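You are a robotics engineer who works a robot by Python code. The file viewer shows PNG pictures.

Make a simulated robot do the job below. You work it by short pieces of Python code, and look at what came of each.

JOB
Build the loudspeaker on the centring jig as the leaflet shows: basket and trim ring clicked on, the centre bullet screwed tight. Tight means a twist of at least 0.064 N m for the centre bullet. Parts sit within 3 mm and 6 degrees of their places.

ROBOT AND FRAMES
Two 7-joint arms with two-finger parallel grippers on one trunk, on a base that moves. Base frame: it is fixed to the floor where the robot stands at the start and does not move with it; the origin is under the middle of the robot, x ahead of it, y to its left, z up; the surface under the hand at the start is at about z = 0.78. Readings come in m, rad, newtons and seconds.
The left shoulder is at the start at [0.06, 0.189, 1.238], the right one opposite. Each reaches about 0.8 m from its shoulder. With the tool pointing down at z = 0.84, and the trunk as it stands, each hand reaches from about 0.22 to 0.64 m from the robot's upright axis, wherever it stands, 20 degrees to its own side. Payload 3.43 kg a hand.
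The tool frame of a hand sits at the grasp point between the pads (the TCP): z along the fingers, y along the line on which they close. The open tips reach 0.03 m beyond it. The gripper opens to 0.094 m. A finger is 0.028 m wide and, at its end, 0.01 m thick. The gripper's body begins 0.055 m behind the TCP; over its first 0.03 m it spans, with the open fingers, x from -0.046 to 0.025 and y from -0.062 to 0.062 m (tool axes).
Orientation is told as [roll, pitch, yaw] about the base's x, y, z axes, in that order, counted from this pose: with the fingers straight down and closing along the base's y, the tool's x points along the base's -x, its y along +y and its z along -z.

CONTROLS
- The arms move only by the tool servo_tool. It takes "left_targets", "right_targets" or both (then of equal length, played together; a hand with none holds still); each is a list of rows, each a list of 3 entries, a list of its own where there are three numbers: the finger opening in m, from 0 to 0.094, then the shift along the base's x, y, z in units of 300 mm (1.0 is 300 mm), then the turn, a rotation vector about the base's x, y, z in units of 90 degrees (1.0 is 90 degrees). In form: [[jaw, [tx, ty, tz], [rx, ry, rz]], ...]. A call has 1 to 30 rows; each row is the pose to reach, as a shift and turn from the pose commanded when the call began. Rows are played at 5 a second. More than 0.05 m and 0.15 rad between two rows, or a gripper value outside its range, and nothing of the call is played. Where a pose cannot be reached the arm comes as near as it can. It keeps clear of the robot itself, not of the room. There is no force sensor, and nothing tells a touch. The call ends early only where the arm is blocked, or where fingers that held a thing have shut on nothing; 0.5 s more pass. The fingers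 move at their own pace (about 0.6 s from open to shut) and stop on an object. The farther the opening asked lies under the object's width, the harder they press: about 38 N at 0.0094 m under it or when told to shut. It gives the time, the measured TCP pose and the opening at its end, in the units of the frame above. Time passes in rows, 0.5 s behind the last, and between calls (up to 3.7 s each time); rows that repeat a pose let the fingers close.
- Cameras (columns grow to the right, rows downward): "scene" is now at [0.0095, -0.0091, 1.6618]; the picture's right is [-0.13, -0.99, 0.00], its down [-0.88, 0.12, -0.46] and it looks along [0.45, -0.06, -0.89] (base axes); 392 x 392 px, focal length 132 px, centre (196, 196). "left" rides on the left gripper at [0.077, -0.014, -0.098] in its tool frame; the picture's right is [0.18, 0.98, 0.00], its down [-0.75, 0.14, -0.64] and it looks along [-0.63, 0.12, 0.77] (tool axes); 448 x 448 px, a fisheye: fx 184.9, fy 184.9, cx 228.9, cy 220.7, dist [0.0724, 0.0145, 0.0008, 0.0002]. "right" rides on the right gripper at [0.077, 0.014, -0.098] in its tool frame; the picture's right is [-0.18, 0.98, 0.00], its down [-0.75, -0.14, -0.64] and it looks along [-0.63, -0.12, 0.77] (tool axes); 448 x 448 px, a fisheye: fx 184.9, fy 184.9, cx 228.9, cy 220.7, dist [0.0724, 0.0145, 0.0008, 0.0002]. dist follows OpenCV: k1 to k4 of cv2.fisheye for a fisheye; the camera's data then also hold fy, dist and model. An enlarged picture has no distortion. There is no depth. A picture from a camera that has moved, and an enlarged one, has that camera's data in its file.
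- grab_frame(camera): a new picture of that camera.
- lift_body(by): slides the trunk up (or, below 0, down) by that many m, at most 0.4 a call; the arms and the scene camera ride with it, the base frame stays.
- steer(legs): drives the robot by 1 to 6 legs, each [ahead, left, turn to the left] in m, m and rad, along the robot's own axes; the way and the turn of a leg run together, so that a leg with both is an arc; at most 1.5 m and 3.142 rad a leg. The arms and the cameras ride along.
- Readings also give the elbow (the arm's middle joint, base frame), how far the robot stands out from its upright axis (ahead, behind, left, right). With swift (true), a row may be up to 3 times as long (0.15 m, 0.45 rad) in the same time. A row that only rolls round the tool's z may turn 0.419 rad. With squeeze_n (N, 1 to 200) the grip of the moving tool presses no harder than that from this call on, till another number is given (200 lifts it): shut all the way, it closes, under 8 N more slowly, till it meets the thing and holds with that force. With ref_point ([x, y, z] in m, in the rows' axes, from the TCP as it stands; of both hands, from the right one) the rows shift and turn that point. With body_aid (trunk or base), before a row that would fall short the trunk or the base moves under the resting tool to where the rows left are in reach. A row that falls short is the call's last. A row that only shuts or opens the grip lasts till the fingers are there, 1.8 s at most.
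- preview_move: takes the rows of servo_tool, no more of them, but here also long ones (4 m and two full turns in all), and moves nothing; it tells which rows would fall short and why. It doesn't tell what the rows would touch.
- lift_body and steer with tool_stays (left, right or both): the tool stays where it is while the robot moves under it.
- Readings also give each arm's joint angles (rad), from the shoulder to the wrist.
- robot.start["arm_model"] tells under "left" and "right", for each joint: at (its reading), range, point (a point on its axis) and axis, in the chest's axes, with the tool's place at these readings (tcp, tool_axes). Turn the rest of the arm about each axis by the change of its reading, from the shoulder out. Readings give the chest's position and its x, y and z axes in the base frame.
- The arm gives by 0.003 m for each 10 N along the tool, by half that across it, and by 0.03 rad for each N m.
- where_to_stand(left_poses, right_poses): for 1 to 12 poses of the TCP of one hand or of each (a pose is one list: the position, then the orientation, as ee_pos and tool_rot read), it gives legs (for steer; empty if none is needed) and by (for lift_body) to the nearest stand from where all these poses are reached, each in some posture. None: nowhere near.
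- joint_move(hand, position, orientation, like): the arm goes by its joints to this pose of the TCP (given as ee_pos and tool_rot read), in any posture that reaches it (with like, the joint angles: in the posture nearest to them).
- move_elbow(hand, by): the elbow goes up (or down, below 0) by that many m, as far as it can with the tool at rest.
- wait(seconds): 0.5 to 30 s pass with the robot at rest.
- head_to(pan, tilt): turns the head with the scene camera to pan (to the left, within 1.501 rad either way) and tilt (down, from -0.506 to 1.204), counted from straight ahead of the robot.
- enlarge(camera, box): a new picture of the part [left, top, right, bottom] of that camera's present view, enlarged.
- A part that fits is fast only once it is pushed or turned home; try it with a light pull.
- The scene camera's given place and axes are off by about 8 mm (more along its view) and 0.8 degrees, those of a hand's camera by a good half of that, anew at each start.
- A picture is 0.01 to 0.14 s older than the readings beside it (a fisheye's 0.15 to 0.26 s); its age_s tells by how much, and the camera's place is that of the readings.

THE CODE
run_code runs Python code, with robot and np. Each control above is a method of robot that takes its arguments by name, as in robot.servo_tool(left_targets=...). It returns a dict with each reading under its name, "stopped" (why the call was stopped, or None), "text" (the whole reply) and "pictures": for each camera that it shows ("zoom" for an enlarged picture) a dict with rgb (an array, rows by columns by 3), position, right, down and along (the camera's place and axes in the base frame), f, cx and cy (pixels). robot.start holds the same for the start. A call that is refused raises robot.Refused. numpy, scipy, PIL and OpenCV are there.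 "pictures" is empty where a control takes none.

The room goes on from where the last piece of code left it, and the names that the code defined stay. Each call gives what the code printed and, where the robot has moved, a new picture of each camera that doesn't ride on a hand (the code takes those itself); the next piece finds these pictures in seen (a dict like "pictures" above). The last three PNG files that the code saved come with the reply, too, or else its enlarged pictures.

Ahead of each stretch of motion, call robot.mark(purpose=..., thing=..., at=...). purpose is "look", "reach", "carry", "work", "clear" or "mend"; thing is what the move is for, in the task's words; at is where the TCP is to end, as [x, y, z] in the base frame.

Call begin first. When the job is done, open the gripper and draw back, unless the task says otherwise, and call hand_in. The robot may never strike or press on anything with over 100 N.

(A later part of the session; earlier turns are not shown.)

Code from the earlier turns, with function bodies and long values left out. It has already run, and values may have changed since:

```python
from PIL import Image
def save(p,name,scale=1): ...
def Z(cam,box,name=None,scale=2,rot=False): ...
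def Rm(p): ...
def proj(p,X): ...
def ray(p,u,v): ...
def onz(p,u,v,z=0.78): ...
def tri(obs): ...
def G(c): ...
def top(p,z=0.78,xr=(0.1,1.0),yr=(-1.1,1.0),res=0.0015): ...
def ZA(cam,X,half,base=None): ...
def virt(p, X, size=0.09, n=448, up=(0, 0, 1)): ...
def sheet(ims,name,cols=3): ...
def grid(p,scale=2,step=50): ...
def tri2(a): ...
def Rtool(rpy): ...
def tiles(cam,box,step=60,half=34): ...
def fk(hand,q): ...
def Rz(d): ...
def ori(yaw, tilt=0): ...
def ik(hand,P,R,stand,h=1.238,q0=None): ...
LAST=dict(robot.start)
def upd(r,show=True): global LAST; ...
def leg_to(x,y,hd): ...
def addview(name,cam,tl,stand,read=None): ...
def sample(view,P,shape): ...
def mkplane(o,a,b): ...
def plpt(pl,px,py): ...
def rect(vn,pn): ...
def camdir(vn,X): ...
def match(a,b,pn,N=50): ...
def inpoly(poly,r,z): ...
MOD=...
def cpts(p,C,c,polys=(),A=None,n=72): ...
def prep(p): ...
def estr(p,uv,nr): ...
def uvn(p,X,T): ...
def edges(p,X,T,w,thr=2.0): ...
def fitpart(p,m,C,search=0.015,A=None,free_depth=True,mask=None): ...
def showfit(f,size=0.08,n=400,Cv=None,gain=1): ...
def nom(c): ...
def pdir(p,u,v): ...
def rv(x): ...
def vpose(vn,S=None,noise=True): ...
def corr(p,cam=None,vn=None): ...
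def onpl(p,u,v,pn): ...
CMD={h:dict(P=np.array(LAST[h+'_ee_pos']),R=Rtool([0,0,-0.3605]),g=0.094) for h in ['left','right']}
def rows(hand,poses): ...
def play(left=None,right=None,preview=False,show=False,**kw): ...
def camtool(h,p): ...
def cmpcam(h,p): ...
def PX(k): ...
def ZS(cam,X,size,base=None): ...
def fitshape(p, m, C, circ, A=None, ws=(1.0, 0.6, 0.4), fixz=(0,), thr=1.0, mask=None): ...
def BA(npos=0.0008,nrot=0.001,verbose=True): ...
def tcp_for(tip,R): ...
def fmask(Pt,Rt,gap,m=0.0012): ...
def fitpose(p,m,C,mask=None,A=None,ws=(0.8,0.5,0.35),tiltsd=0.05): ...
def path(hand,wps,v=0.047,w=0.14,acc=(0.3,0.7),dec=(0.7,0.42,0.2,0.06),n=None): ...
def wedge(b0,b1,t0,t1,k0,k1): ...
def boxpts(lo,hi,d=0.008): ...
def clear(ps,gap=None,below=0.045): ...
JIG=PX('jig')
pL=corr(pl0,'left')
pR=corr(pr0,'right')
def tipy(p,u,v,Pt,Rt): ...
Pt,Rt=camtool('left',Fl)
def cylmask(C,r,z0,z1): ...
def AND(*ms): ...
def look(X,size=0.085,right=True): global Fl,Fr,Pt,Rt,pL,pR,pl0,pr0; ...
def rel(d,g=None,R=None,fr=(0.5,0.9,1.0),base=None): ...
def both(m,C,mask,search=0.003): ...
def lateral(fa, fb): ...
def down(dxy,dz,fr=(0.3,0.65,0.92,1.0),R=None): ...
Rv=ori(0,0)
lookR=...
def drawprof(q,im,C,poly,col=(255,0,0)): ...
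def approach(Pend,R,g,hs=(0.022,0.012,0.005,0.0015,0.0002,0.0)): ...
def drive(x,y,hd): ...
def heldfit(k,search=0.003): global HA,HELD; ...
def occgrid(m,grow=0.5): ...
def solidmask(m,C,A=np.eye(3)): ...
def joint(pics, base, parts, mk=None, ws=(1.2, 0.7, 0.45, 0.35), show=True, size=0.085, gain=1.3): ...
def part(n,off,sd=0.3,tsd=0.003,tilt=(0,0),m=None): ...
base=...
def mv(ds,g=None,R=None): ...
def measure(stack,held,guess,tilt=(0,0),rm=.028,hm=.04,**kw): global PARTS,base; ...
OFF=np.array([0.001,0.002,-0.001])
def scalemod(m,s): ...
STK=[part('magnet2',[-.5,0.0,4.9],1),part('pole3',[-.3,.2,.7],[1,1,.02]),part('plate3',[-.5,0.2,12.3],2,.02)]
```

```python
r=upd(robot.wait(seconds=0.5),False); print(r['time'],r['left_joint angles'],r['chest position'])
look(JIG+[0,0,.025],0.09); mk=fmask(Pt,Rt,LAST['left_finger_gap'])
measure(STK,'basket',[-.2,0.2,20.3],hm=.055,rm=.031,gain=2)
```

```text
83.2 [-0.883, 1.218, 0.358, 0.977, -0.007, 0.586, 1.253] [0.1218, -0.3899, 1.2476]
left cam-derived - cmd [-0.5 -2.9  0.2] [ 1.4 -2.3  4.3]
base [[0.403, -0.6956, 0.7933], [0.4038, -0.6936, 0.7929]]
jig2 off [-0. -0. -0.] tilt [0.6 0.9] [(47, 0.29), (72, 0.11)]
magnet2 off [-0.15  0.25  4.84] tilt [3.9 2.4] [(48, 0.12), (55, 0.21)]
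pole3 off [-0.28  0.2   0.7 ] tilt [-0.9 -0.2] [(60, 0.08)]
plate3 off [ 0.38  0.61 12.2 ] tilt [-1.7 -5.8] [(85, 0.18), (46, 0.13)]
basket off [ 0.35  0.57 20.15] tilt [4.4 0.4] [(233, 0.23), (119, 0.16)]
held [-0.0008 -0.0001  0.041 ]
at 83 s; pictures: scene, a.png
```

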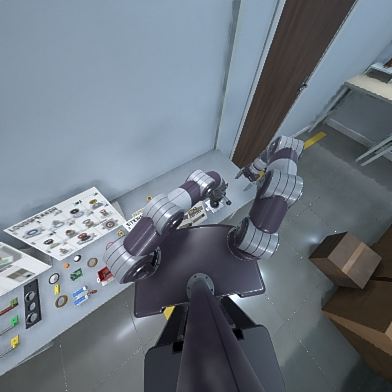

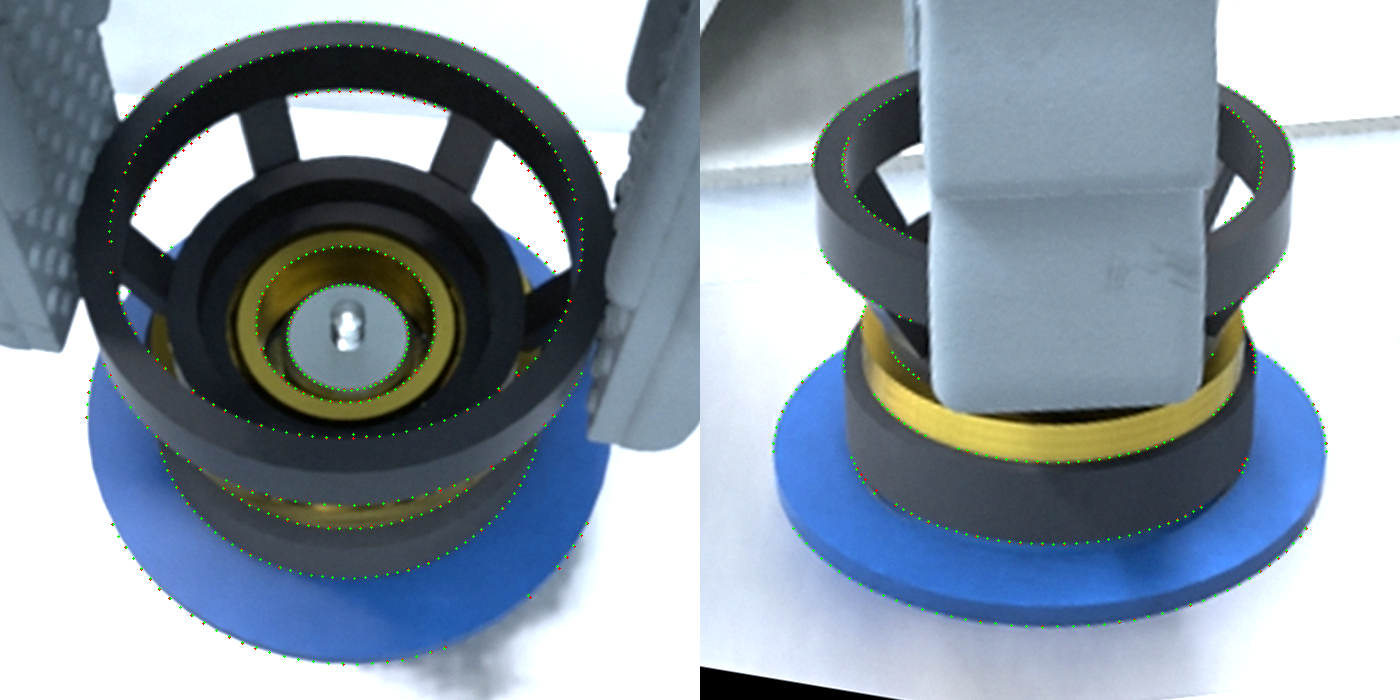

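```python
r=play(mv([[-.42,-.15,0],[-.43,-.15,0]])+mv([[-.43,-.15,0]],g=0.068))
JC=CMD['left']['P']+Rv@np.array([-0.0008,-0.0001,0.041])-np.array([-.43,0.28,20.15])*.001; print('JC',JC)
look(JIG+[0,0,.025],0.09); mk=fmask(Pt,Rt,LAST['left_finger_gap']-0.003,0.003)
measure(STK,'basket',[-.4,0.2,20.2],hm=.055,rm=.031,gain=2); Image.open('a.png').save('b.png')
CO=PX('coil')
ps=path('left',[([0.404,-0.690,0.96],Rv,0.064),([0.425,-0.62,1.095],Rv,0.055),([0.52,-0.48,1.125],Rv,0.045),([0.63,-0.36,1.06],Rv,0.038),([0.676,-0.304,0.93],Rv,0.036),(CO+OFF+[0,0,0.06],Rv,0.036)],dec=(0.7,0.42,0.2,0.06,0.01))
clear(ps,below=0)
r=play(ps,preview=True)
```

```text
left t 84.5 cmd [ 0.4025 -0.6921  0.8543] meas-cmd mm [-0.7 -1.9 -0.4] rot mrad [ 4. -3.  6.] gap 0.0687 q [-0.883, 1.223, 0.356, 0.974, -0.009, 0.588, 1.255] chest [0.1218, -0.39, 1.2476]  
JC [ 0.4038 -0.6925  0.7931]
left cam-derived - cmd [-1.  -1.6  0.5] [ 2.8 -1.3  6. ]
base [[0.4026, -0.6938, 0.7949], [0.4037, -0.6933, 0.793]]
jig2 off [-0. -0. -0.] tilt [0.3 0.5] [(52, 0.3), (72, 0.1)]
magnet2 off [-0.18  0.14  4.87] tilt [3.7 2.9] [(48, 0.12), (56, 0.24)]
pole3 off [-0.23  0.1   0.7 ] tilt [-1.3  0.2] [(58, 0.1)]
plate3 off [ 0.25  0.13 12.34] tilt [-7.7 -2.5] [(85, 0.15), (15, 0.09)]
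basket off [ 0.24  0.1  20.2 ] tilt [1.3 2.2] [(252, 0.25), (88, 0.12)]
held [-0.0013 -0.0001  0.0396]
23 rows; clearance mm [ 42  43  44  48  51  50  47  37  37  43  51  70  94 104  91  86  88  86
  81  78  77  76  76]
every row is in reach
at 85 s; pictures: scene, a.png, b.png
```

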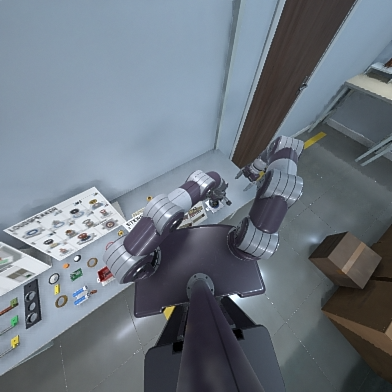

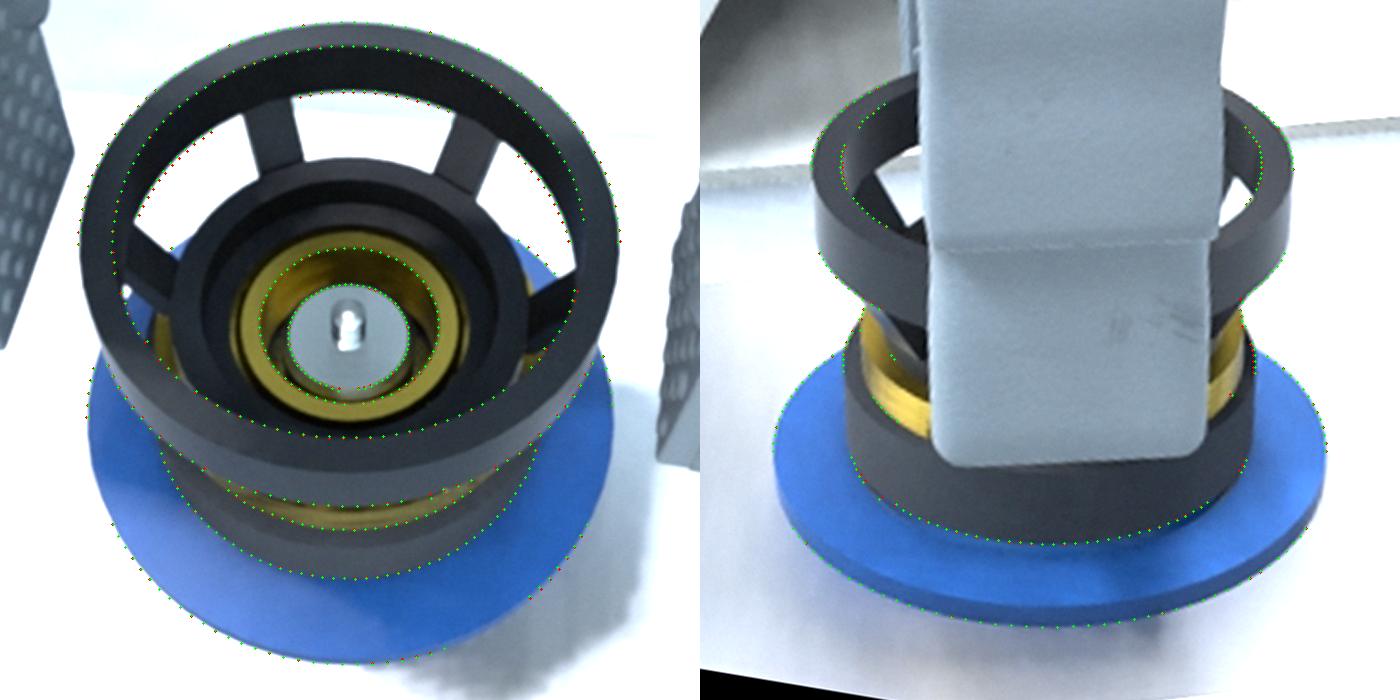

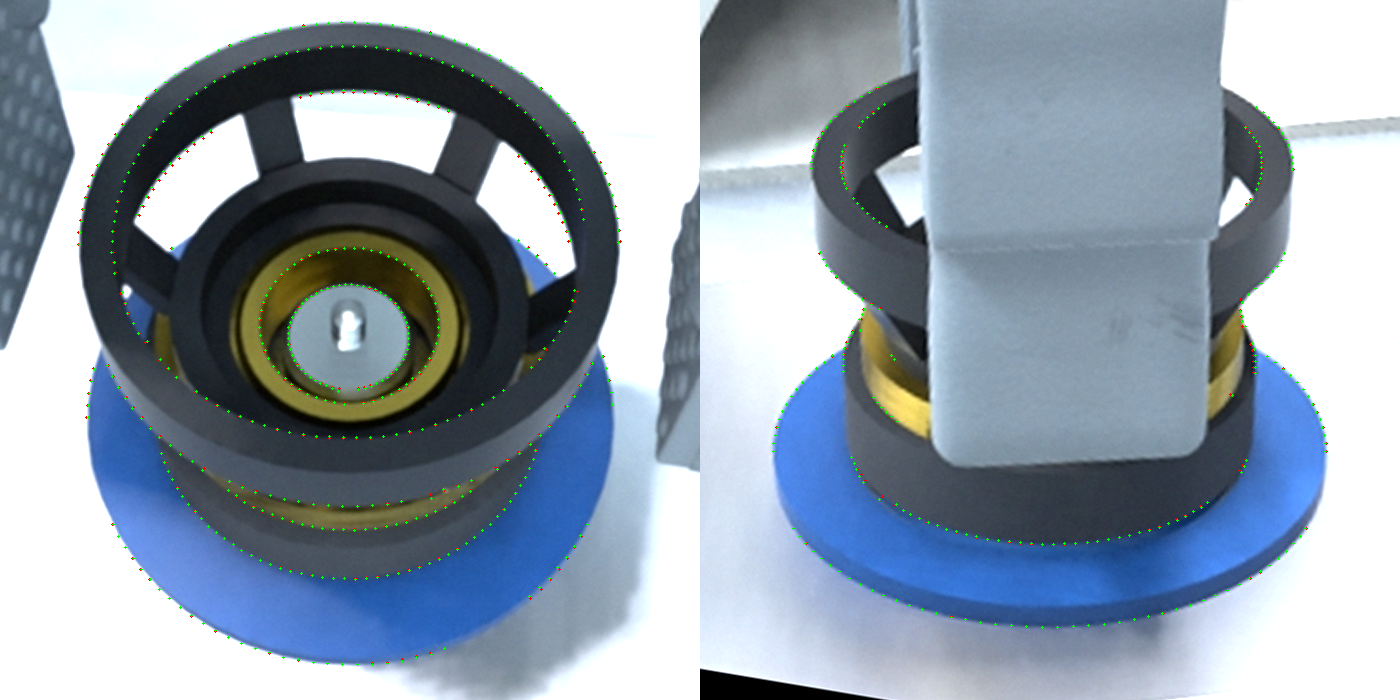

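```python
JC[2]=0.7938
robot.mark(purpose='reach',thing='voice coil',at=(CO+[0,0,0.045]).tolist())
r=play(ps)
look(CO+[0,0,.012],0.07,right=False); mk=fmask(Pt,Rt,LAST['left_finger_gap'])
MOD['coil']=scalemod(MOD['coil'],0.98)
fc=fitpart(pL,MOD['coil'],CO,0.006,mask=mk); print(fc['C'],'rel',fc['C']-Pt,np.median(abs(fc['res'])))
f=fitshape(pL,None,fc['C'],[(19.4,11.76,'far'),(19.4,10.8,[(-60,60)]),(8.4,21.6),(9.6,21.6,'far'),(9.6,11.76,[(-60,60)])],mask=mk)
im=lookR(JIG+[0,0,.02]); sheet([showfit(f,0.06,700),im],'a.png',2)
```

```text
left t 89.4 cmd [ 0.6778 -0.2994  0.84  ] meas-cmd mm [-0.5 -2.1  1.9] rot mrad [ 3. -1.  4.] gap 0.0358 q [0.201, 1.089, 0.508, 1.141, -0.005, 0.401, 0.166] chest [0.1227, -0.3891, 1.2484]  
left cam-derived - cmd [-0.2 -2.6  3. ] [ 0.8 -0.8  0.4]
[ 0.676  -0.3025  0.7824] rel [-0.0017 -0.0005 -0.0607] 0.17794310861303422
[ 0.676  -0.3025  0.7824] [(np.float64(19.41), np.float64(11.76), 50), (np.float64(19.62), np.float64(11.78), 40), (np.float64(8.36), np.float64(21.57), 119), (np.float64(9.34), np.float64(21.47), 41), (np.float64(9.81), np.float64(11.8), 40)] 0.08
at 89 s; pictures: scene, a.png
```

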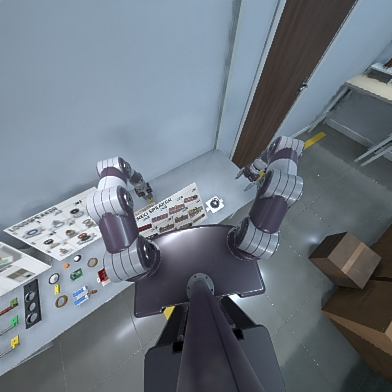

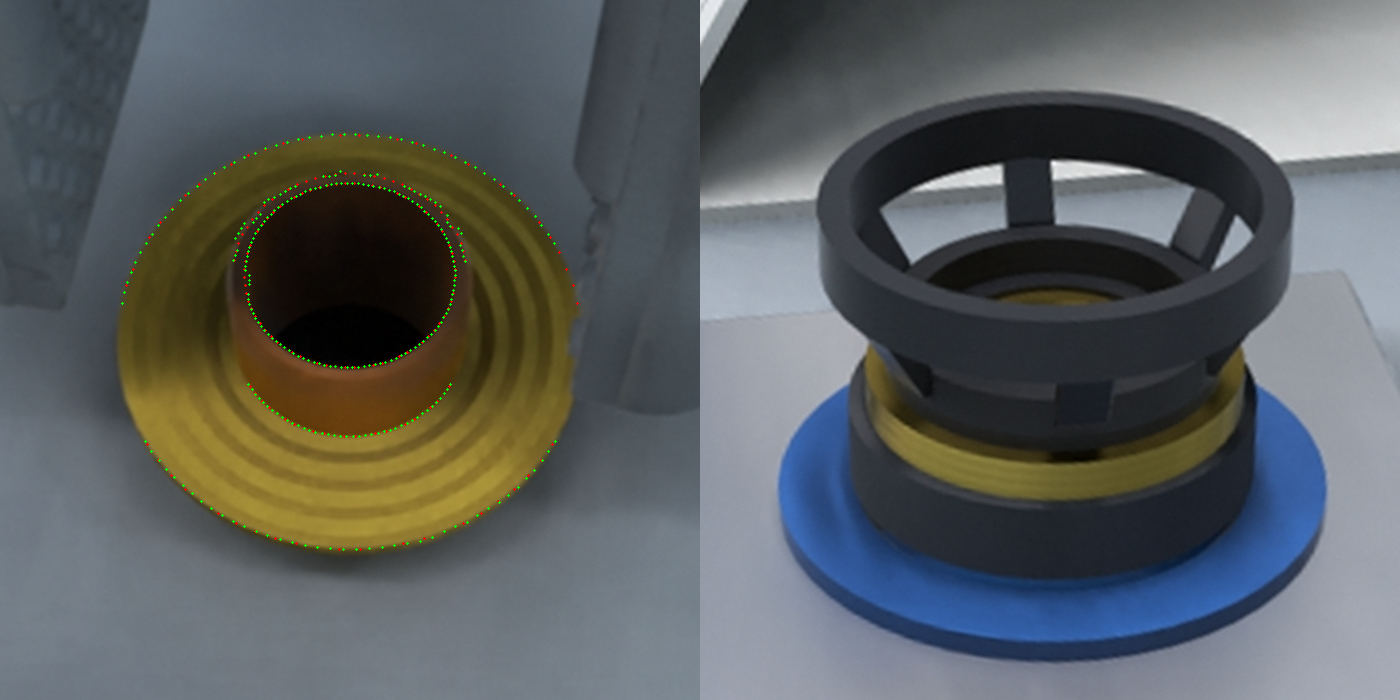

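```python
MOD['coil']=dict(polys=[[(8.4,0),(9.8,0),(9.8,10.8),(19.5,10.8),(19.5,11.9),(9.8,11.9),(9.8,21.7),(8.4,21.7)]],circ=[(19.5,11.8,[(-180,-85),(85,180)]),(19.5,11.2,[(-70,70)]),(8.4,21.7),(9.85,11.9,[(-50,50)])])
ps=rel([-0.0015,-0.0005,-0.0170],g=0.030,fr=(0.3,0.7,0.93,1.0)); ps+=[(ps[-1][0],ps[-1][1],0.0)]
r=play(ps,squeeze_n=25)
HELD=np.array([0,0,0.044]); gc=heldfit('coil')
f=fitshape(pL,None,gc['C'],[(8.4,21.7),(8.4,0,[(-180,-150),(150,180)])],thr=0.3,ws=(1.5,1,.6))
sheet([showfit(gc,0.06,700,gain=1.5),showfit(f,0.04,700,gc['C']+[0,0,.018],gain=4)],'a.png',2)
```

```text
left t 91.1 cmd [ 0.6763 -0.2999  0.823 ] meas-cmd mm [-1.7 -1.5  0.9] rot mrad [ 3. -1.  4.] gap 0.0185 q [0.199, 1.141, 0.504, 1.105, -0.009, 0.387, 0.171] chest [0.1228, -0.3891, 1.2484]  
left cam-derived - cmd [-1.6 -1.5  1. ] [3.4 0.6 1.4]
held [-0.0008 -0.0001  0.0433] axis in tool [-0.0011  0.007  -1.    ] res 0.16620499722273938
[ 0.6756 -0.3013  0.7808] [(np.float64(8.43), np.float64(21.7), 100), (np.float64(13.49), np.float64(-8.98), 16)] 0.27
at 91 s; pictures: scene, a.png
```

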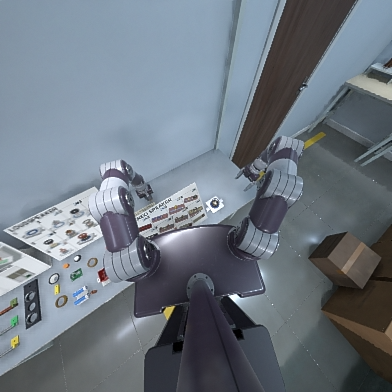

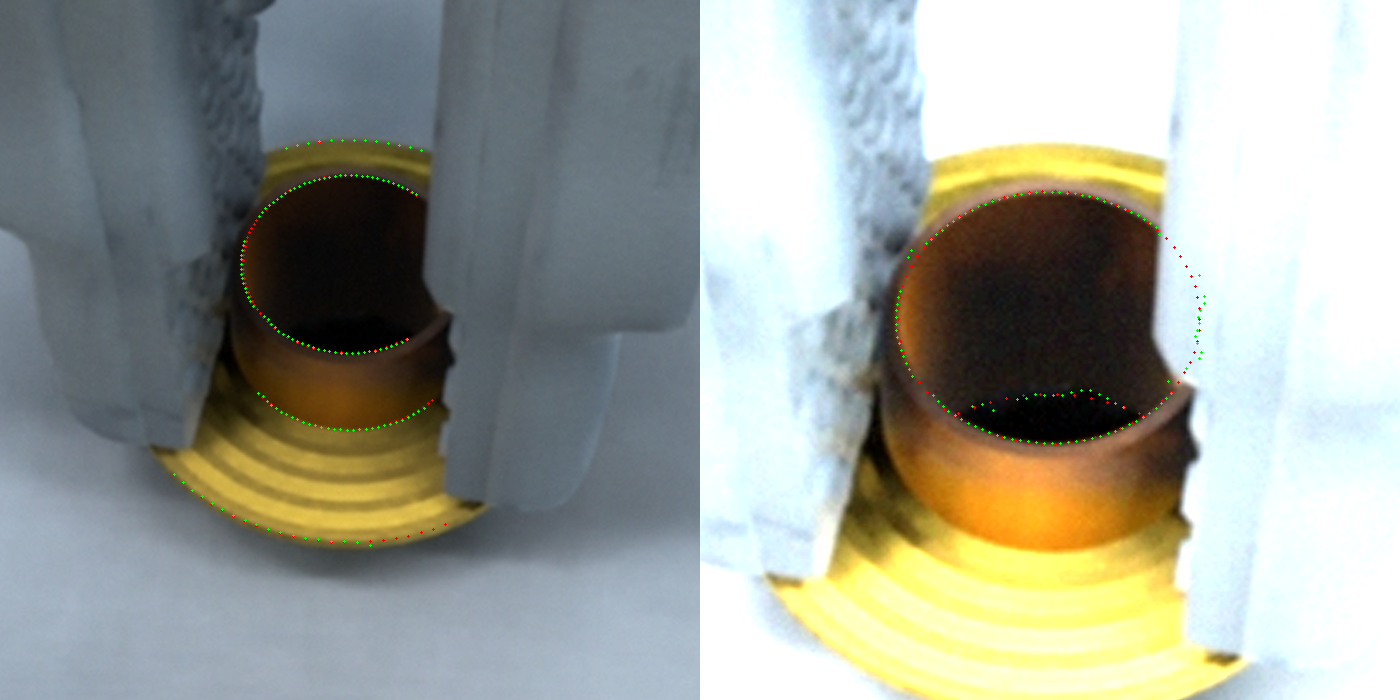

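```python
MOD['coil']['circ']=[(19.5,11.8,[(-180,-85),(85,180)]),(19.5,10.7,[(-70,70)]),(8.43,21.7),(9.85,11.9,[(-50,50)])]
g=0.0; Pj=JC+[0,0,0.034]-Rv@HELD
ps=path('left',[([0.675,-0.304,0.93],Rv,g),([0.63,-0.36,1.07],Rv,g),([0.52,-0.48,1.14],Rv,g),([0.425,-0.62,1.11],Rv,g),(Pj+[0,0.002,0.11],Rv,g),(Pj+[0,0,0.036],Rv,g)],v=0.045,acc=(0.15,0.45,0.8),dec=(0.8,0.5))+approach(Pj,Rv,g)
clear(ps,0.02,0.044)
robot.mark(purpose='carry',thing='voice coil',at=(Pj-[0,0,.018]).tolist())
r=play(ps)
look(JIG+[0,0,.028],0.09); mk=fmask(Pt,Rt,LAST['left_finger_gap']); Image.open('a.png').save('b.png')
STK=[part('magnet2',[-.2,0.15,4.87],.3),part('basket',[.24,.1,20.2],.3)]
measure(STK,'coil',[0,0,34],hm=.055,rm=.031,gain=1.6)
```

```text
28 rows; clearance mm [ 72  75  79  85  89  87  91 104  98  74  56  47  44  38  33  34  42  54
  58  50  46  44  44  43  43  43  43  43]
left t 96.9 cmd [ 0.4029 -0.6924  0.8711] meas-cmd mm [-0.4 -2.9  0.8] rot mrad [ 3. -1.  4.] gap 0.0185 q [-0.883, 1.157, 0.391, 0.986, -0.007, 0.607, 1.25] chest [0.1217, -0.3909, 1.2488]  
left cam-derived - cmd [-0.3 -1.8  0.3] [ 3.5 -1.6  1.8]
base [[0.4038, -0.6929, 0.7922], [0.4036, -0.6941, 0.7934]]
jig2 off [0. 0. 0.] tilt [0.4 1.7] [(54, 0.31), (72, 0.12)]
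magnet2 off [-0.16  0.16  4.92] tilt [2.9 0.9] [(47, 0.09), (59, 0.22)]
basket off [ 0.2   0.04 20.12] tilt [2.3 2.2] [(86, 0.18), (200, 0.24)]
coil off [-0.39 -1.11 36.43] tilt [-11.4 -18.7] [(83, 0.4), (26, 0.27)]
held [-0.0007  0.0001  0.0428]
at 97 s; pictures: scene, b.png, a.png
```

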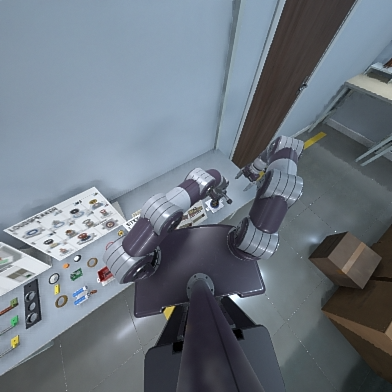

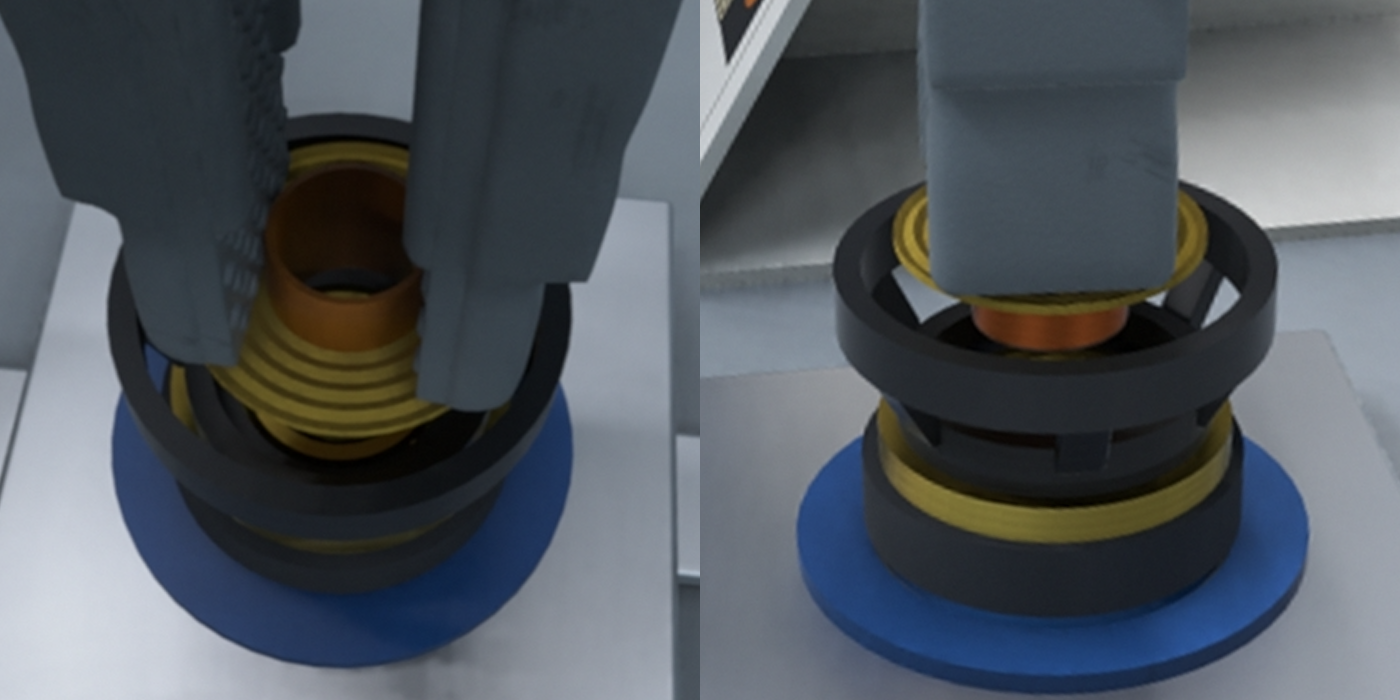

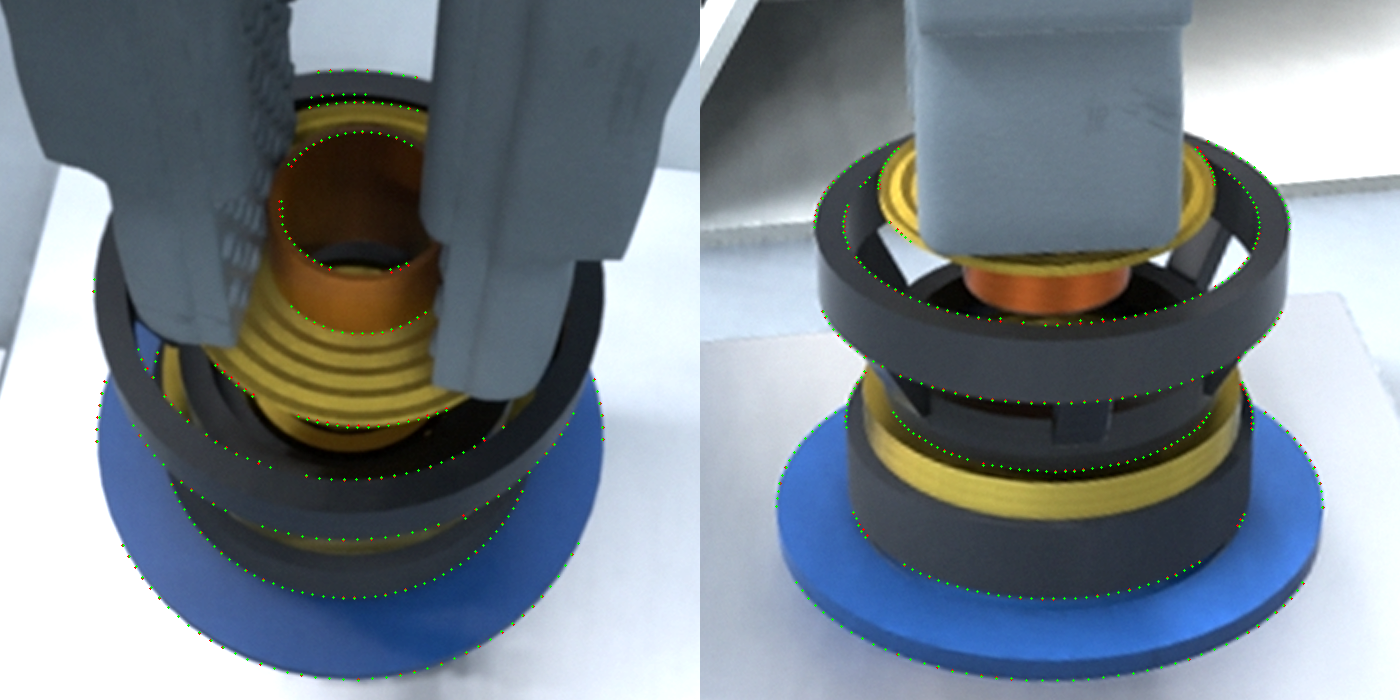

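```python
Cr=base[1]+PARTS[-1]['off']; Cl=base[0]+PARTS[-1]['off']
f=fitshape(pR,None,Cr,[(19.5,11.8,[(-130,-85),(85,130)]),(19.5,10.7,[(-75,-20),(20,75)]),(10,0,[(-75,75)])],mask=mk,ws=(1.5,.8,.5,.4))
f2=fitshape(pL,None,Cl,[(8.43,21.7),(19.5,11.8,'far'),(19.5,10.7,[(-60,60)]),(9.85,11.9,[(-50,50)]),(8.43,0,[(-180,-150),(150,180)])],mask=mk,ws=(.8,.5,.4))
sheet([showfit(f,0.05,700,Cr+[0,0,.008],1.5),showfit(f2,0.05,700,Cl+[0,0,.012],1.8)],'a.png',2)
```

```text
[ 0.4031 -0.6961  0.8298] [(np.float64(19.6), np.float64(11.8), 22), (np.float64(20.46), np.float64(13.35), 12), (np.float64(10.14), np.float64(-0.18), 50)] 0.16
[ 0.4033 -0.6943  0.8286] [(np.float64(8.37), np.float64(21.7), 70), (np.float64(20.02), np.float64(11.37), 12), (np.float64(19.72), np.float64(10.53), 23), (np.float64(9.85), np.float64(11.9), 32), (np.float64(10.26), np.float64(-2.5), 20)] 0.11
at 97 s; pictures: a.png
```

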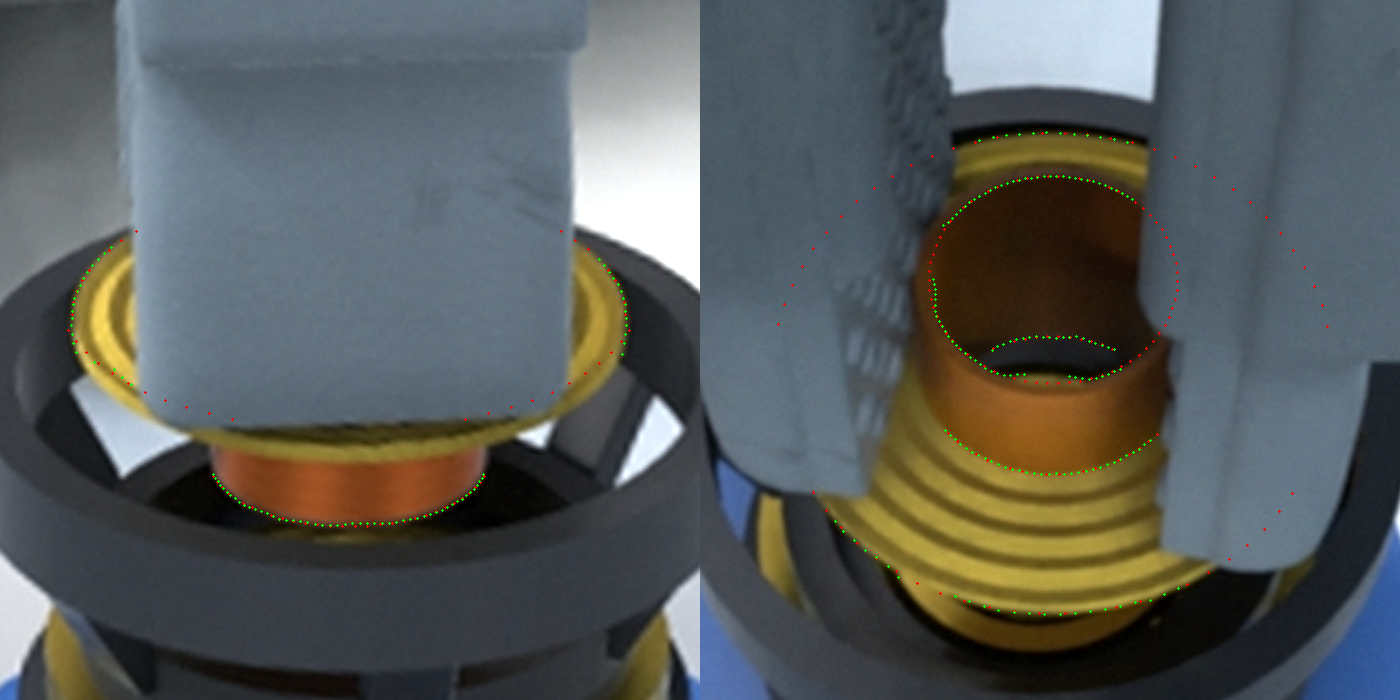

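```python
MOD['coil']=dict(polys=[[(8.4,0),(10.1,0),(10.1,10.8),(19.6,10.8),(19.6,11.9),(9.8,11.9),(9.8,21.7),(8.4,21.7)]],circ=[(19.65,11.85,[(-180,-85),(85,180)]),(19.65,10.6,[(-70,70)]),(8.43,21.7,[(-180,-40),(40,180)]),(9.85,11.9,[(-50,50)])],circ1=[(19.65,11.85,[(-180,-85),(85,180)]),(19.65,10.6,[(-75,75)]),(10.12,0,[(-75,75)])])
HELD=np.array([-0.0007,0,0.0433])
measure(STK,'coil',[-.4,-1.1,36],hm=.055,rm=.031,gain=1.6)
o=PARTS[-1]['off']*1000; d=np.array([0.1,0.05,24.3])-o; print(d)
if np.abs(d[:2]).max()<2.5 and -13<d[2]<-10:
    r=play(mv([[d[0],d[1],d[2]*a] for a in (0.15,0.5,0.82,0.97,1.0,1.002)]))
    look(JIG+[0,0,.028],0.09); mk=fmask(Pt,Rt,LAST['left_finger_gap']); Image.open('a.png').save('b.png')
    measure(STK,'coil',[0,0,24.3],hm=.055,rm=.031,gain=1.6)
```

```text
base [[0.4038, -0.6929, 0.7923], [0.4036, -0.6941, 0.7934]]
jig2 off [0. 0. 0.] tilt [0.4 1.7] [(54, 0.34), (72, 0.11)]
magnet2 off [-0.16  0.15  4.92] tilt [3.  1.2] [(47, 0.09), (59, 0.23)]
basket off [ 0.18  0.03 20.12] tilt [2.5 2.3] [(92, 0.24), (203, 0.25)]
coil off [-0.43 -1.28 36.06] tilt [ 2.1 -5.6] [(76, 0.29), (63, 0.31)]
held [-0.0007 -0.0001  0.043 ]
[  0.5313   1.3334 -11.7648]
left t 98.4 cmd [ 0.4034 -0.6911  0.8593] meas-cmd mm [-0.5 -1.6  2. ] rot mrad [ 3. -3.  4.] gap 0.0185 q [-0.88, 1.189, 0.391, 0.967, -0.007, 0.595, 1.248] chest [0.1216, -0.3907, 1.2488]  
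left cam-derived - cmd [-0.1 -2.4  2.2] [ 3.3 -2.5  3.4]
base [[0.4027, -0.6947, 0.7957], [0.4032, -0.6936, 0.7938]]
jig2 off [ 0. -0.  0.] tilt [-0.   1.6] [(52, 0.27), (72, 0.1)]
magnet2 off [-0.17  0.18  4.93] tilt [2.1 1. ] [(45, 0.08), (59, 0.2)]
basket off [-0.16  0.68 20.11] tilt [ 0.3 -0.1] [(96, 0.29), (190, 0.18)]
coil off [ 1.32  1.45 22.81] tilt [ 9.6 -6.9] [(78, 0.2), (18, 0.26)]
held [-0.0005 -0.      0.0429]
at 98 s; pictures: scene, b.png, a.png
```

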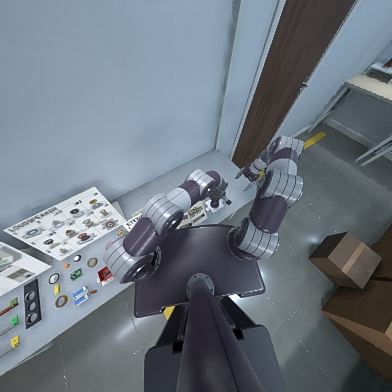

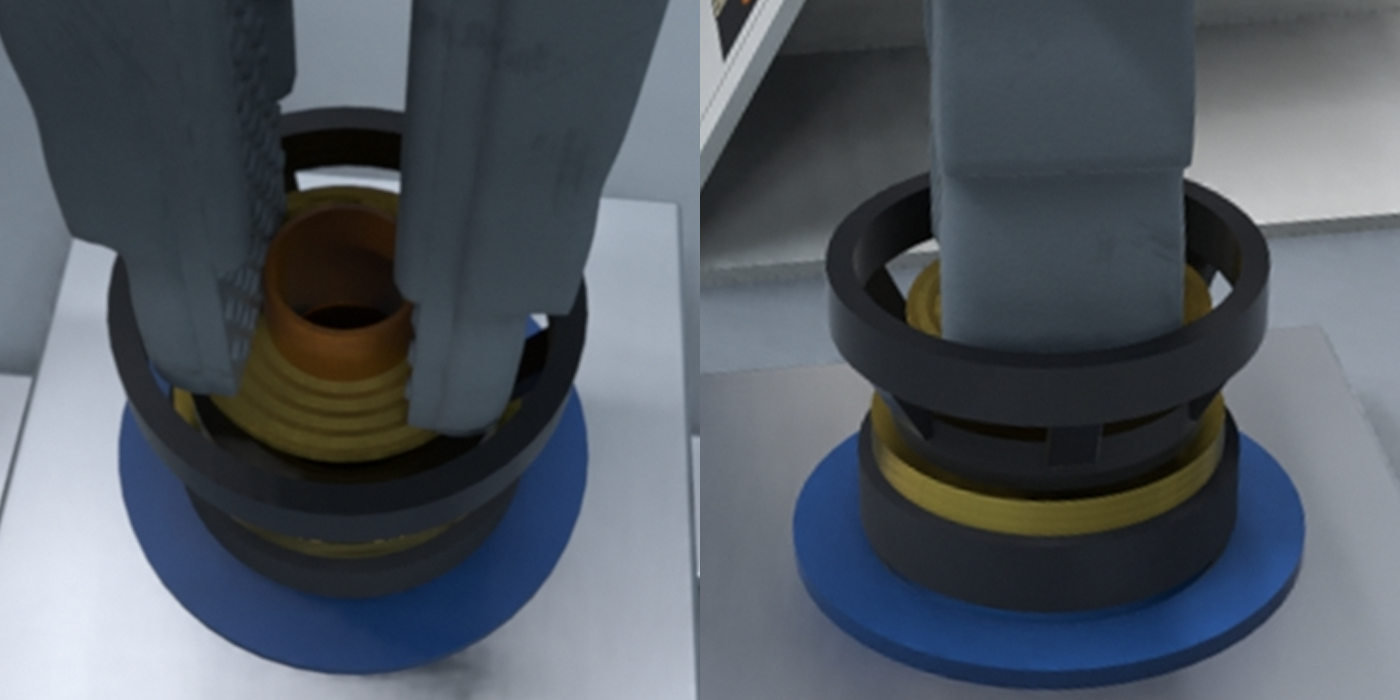

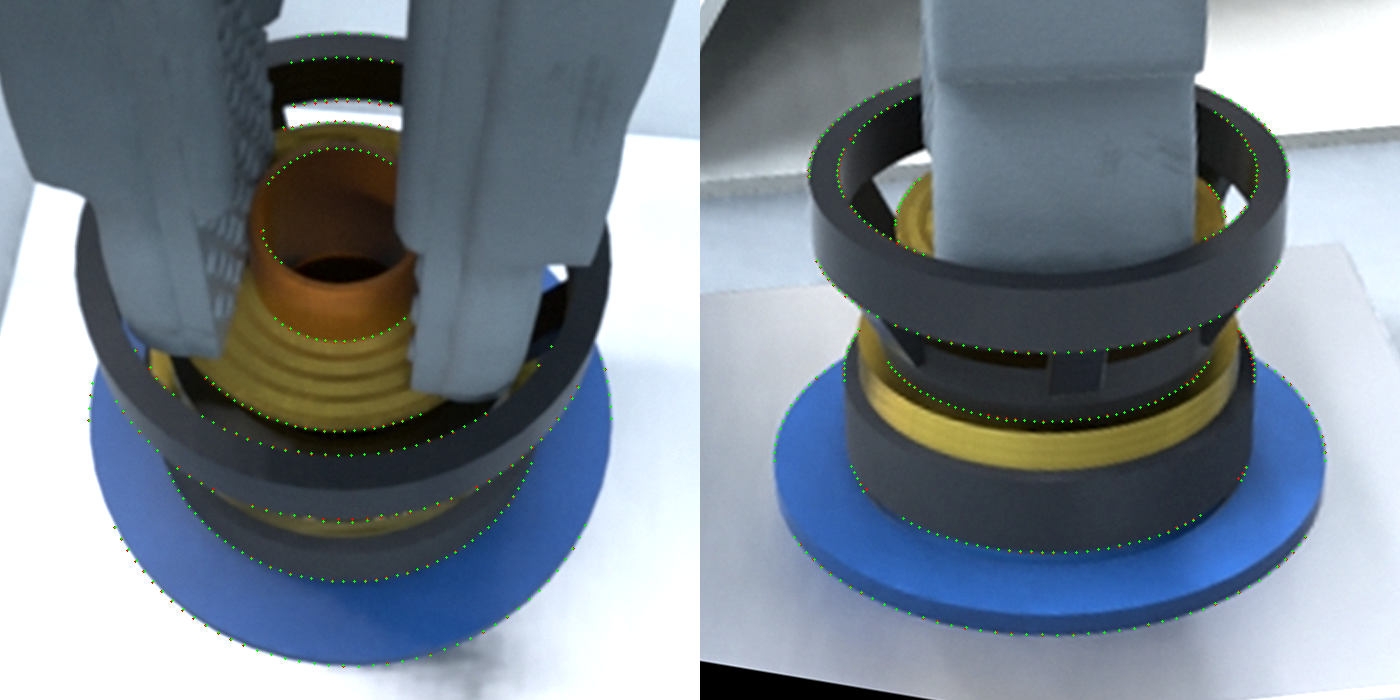

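```python
def meas_coil(guess):
    global mk
    look(JIG+[0,0,.028],0.09); mk=fmask(Pt,Rt,LAST['left_finger_gap'])
    measure([part('magnet2',[-.17,0.17,4.92],.3),part('basket',[-.1,.4,20.12],1,.01)],'coil',guess,hm=.055,rm=.031,gain=1.6)
r=play(mv([[-.8,-.5,0],[-1.25,-.8,0],[-1.3,-.85,0]]))
meas_coil([0,.5,22.8])
```

```text
left t 99.3 cmd [ 0.4021 -0.6919  0.8593] meas-cmd mm [-0.3 -2.6  0.4] rot mrad [ 5. -1.  4.] gap 0.0185 q [-0.883, 1.192, 0.389, 0.963, -0.007, 0.6, 1.251] chest [0.1217, -0.3909, 1.2488]  
left cam-derived - cmd [-0.3 -2.2  1. ] [ 6.6 -2.   1.5]
base [[0.403, -0.6952, 0.7937], [0.4037, -0.6939, 0.7931]]
jig2 off [ 0. -0. -0.] tilt [0.4 0.5] [(52, 0.18), (72, 0.08)]
magnet2 off [-0.21  0.23  4.93] tilt [3.4 0.5] [(45, 0.11), (60, 0.23)]
basket off [-0.28  0.57 20.23] tilt [ 1.1 -1.1] [(90, 0.24), (186, 0.14)]
coil off [-0.34  1.37 23.29] tilt [16.3 -9. ] [(76, 0.35), (19, 0.73)]
held [-0.0007  0.0001  0.0433]
at 99 s; pictures: scene, a.png
```

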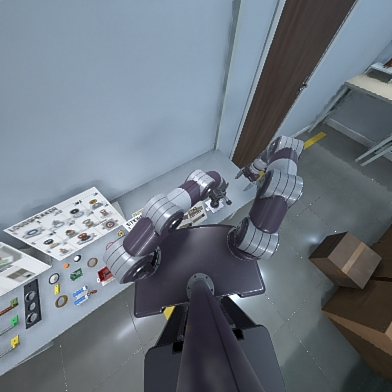

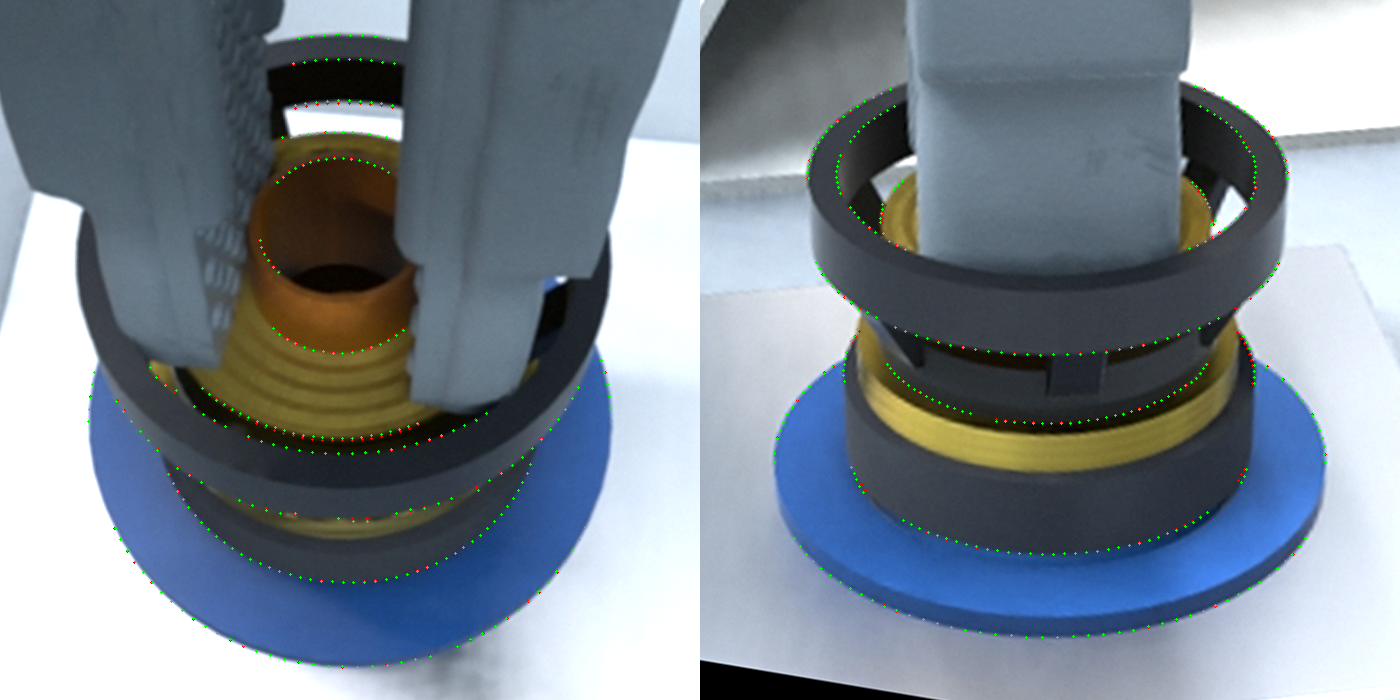

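```python
def measure(stack,held,guess,tilt=(0,0),rm=.028,hm=.04,tsd=.05,**kw):
    global base,PARTS
    fj=both(MOD['jig2'],JIG,AND(mk,cylmask(JIG,rm,.004,hm)),0.005)
    b0=Pt+Rt@HELD-np.array(guess)*.001; o=pL['position']; d=fj[0]['C']-o; d/=np.linalg.norm(d); b0=o+d*((b0-o)@d)
    gs=(Pt+Rt@HELD-b0)*1000
    base,PARTS=joint([pL,pR],[b0,fj[1]['C']],[part('jig2',[0,0,0],.01,.002)]+stack+[part(held,gs,5,tsd,tilt)],mk,ws=(1.5,1.1,.7,.45,.35),**kw)
    print('held',Rt.T@(base[0]+PARTS[-1]['off']-Pt))
def meas_coil(guess):
    global mk
    look(JIG+[0,0,.028],0.09); mk=fmask(Pt,Rt,LAST['left_finger_gap'])
    measure([part('magnet2',[-.17,0.17,4.92],.3),part('basket',[-.2,.5,20.12],1,.01)],'coil',guess,(.004,-.006),hm=.055,rm=.031,gain=1.6,tsd=.001)
HELD=np.array([-0.0007,0,0.0430])
r=play(mv([[0,-.5,0],[0,-.75,0],[0,-.8,0]]))
meas_coil([-.2,.5,23.1])
```

```text
left t 100.0 cmd [ 0.4021 -0.6927  0.8593] meas-cmd mm [-0.2 -1.9  0.5] rot mrad [ 5. -1.  4.] gap 0.0185 q [-0.883, 1.192, 0.389, 0.963, -0.007, 0.599, 1.251] chest [0.1217, -0.3909, 1.2488]  
left cam-derived - cmd [-0.2 -1.5  1.1] [ 6.  -2.2  1.5]
base [[0.4035, -0.6945, 0.7939], [0.4037, -0.6939, 0.7932]]
jig2 off [ 0. -0.  0.] tilt [0.4 0.6] [(53, 0.17), (72, 0.08)]
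magnet2 off [-0.22  0.24  4.91] tilt [2.3 0.8] [(46, 0.12), (60, 0.25)]
basket off [-0.3   0.61 20.2 ] tilt [ 1.  -1.8] [(92, 0.23), (186, 0.17)]
coil off [-0.7   0.46 23.39] tilt [ 4.6 -6. ] [(59, 0.12), (19, 0.2)]
held [-0.0007 -0.0001  0.0431]
at 100 s; pictures: scene, a.png
```

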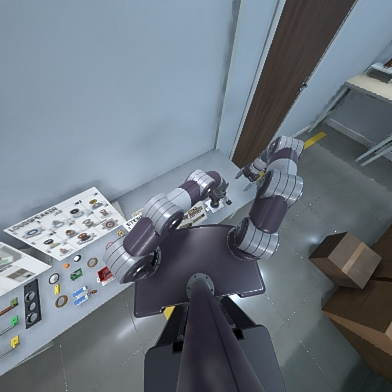

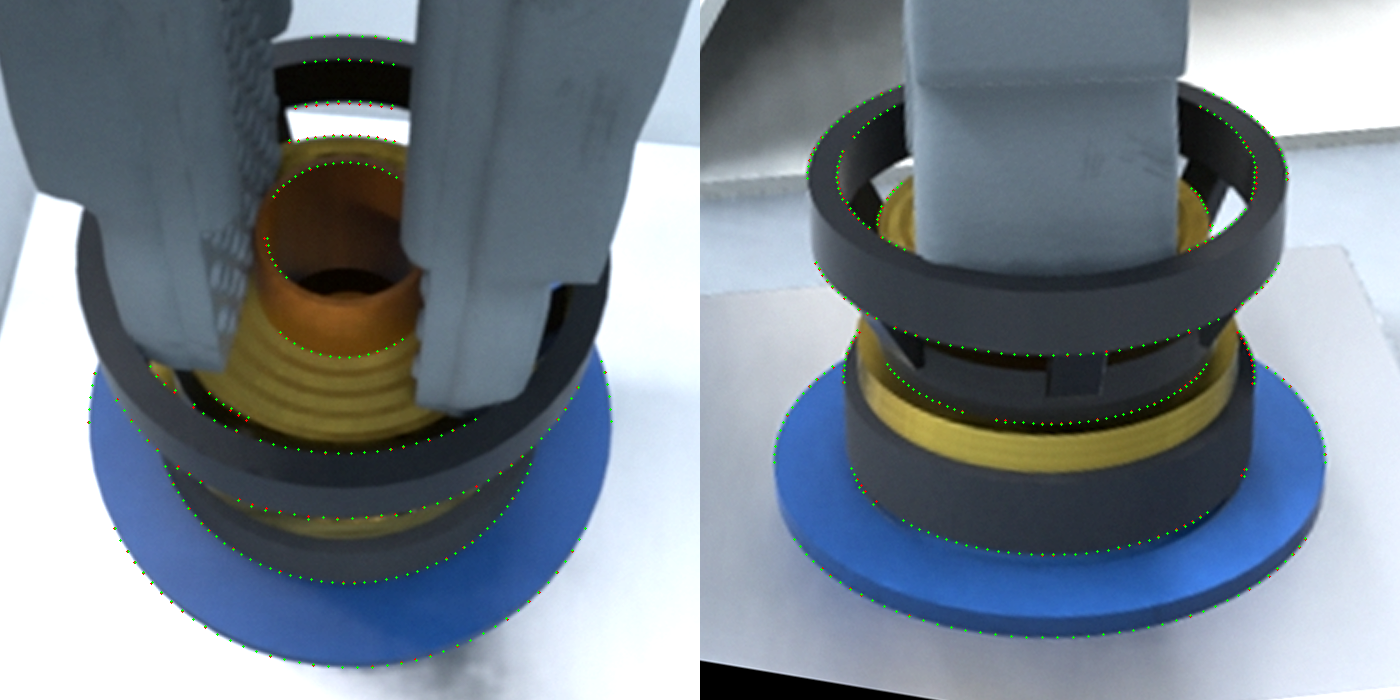

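```python
r=play(mv([[.3,0,-.5],[.3,0,-1.6],[.3,-.05,-3],[.3,-.1,-4],[.3,-.1,-4.2]]))
meas_coil([-.3,.4,19.6])
```

```text
left t 101.3 cmd [ 0.4024 -0.6928  0.8551] meas-cmd mm [-0.3 -3.1  0.3] rot mrad [ 5. -1.  4.] gap 0.0185 q [-0.883, 1.213, 0.382, 0.946, -0.007, 0.602, 1.25] chest [0.1217, -0.3909, 1.2488]  
left cam-derived - cmd [ 0.9 -2.   0.3] [ 3.7 -0.2  2.4]
base [[0.4039, -0.6942, 0.7928], [0.4036, -0.694, 0.7932]]
jig2 off [ 0. -0.  0.] tilt [0.3 0.9] [(51, 0.21), (72, 0.09)]
magnet2 off [-0.23  0.24  4.9 ] tilt [2.5 1. ] [(46, 0.1), (61, 0.25)]
basket off [-0.23  0.24 20.13] tilt [ 1.8 -0.8] [(86, 0.27), (164, 0.16)]
coil off [ 0.18 -0.56 19.53] tilt [ 4.9 -5.9] [(56, 0.17), (9, 0.26)]
held [-0.0007 -0.0001  0.043 ]
at 101 s; pictures: scene, a.png
```

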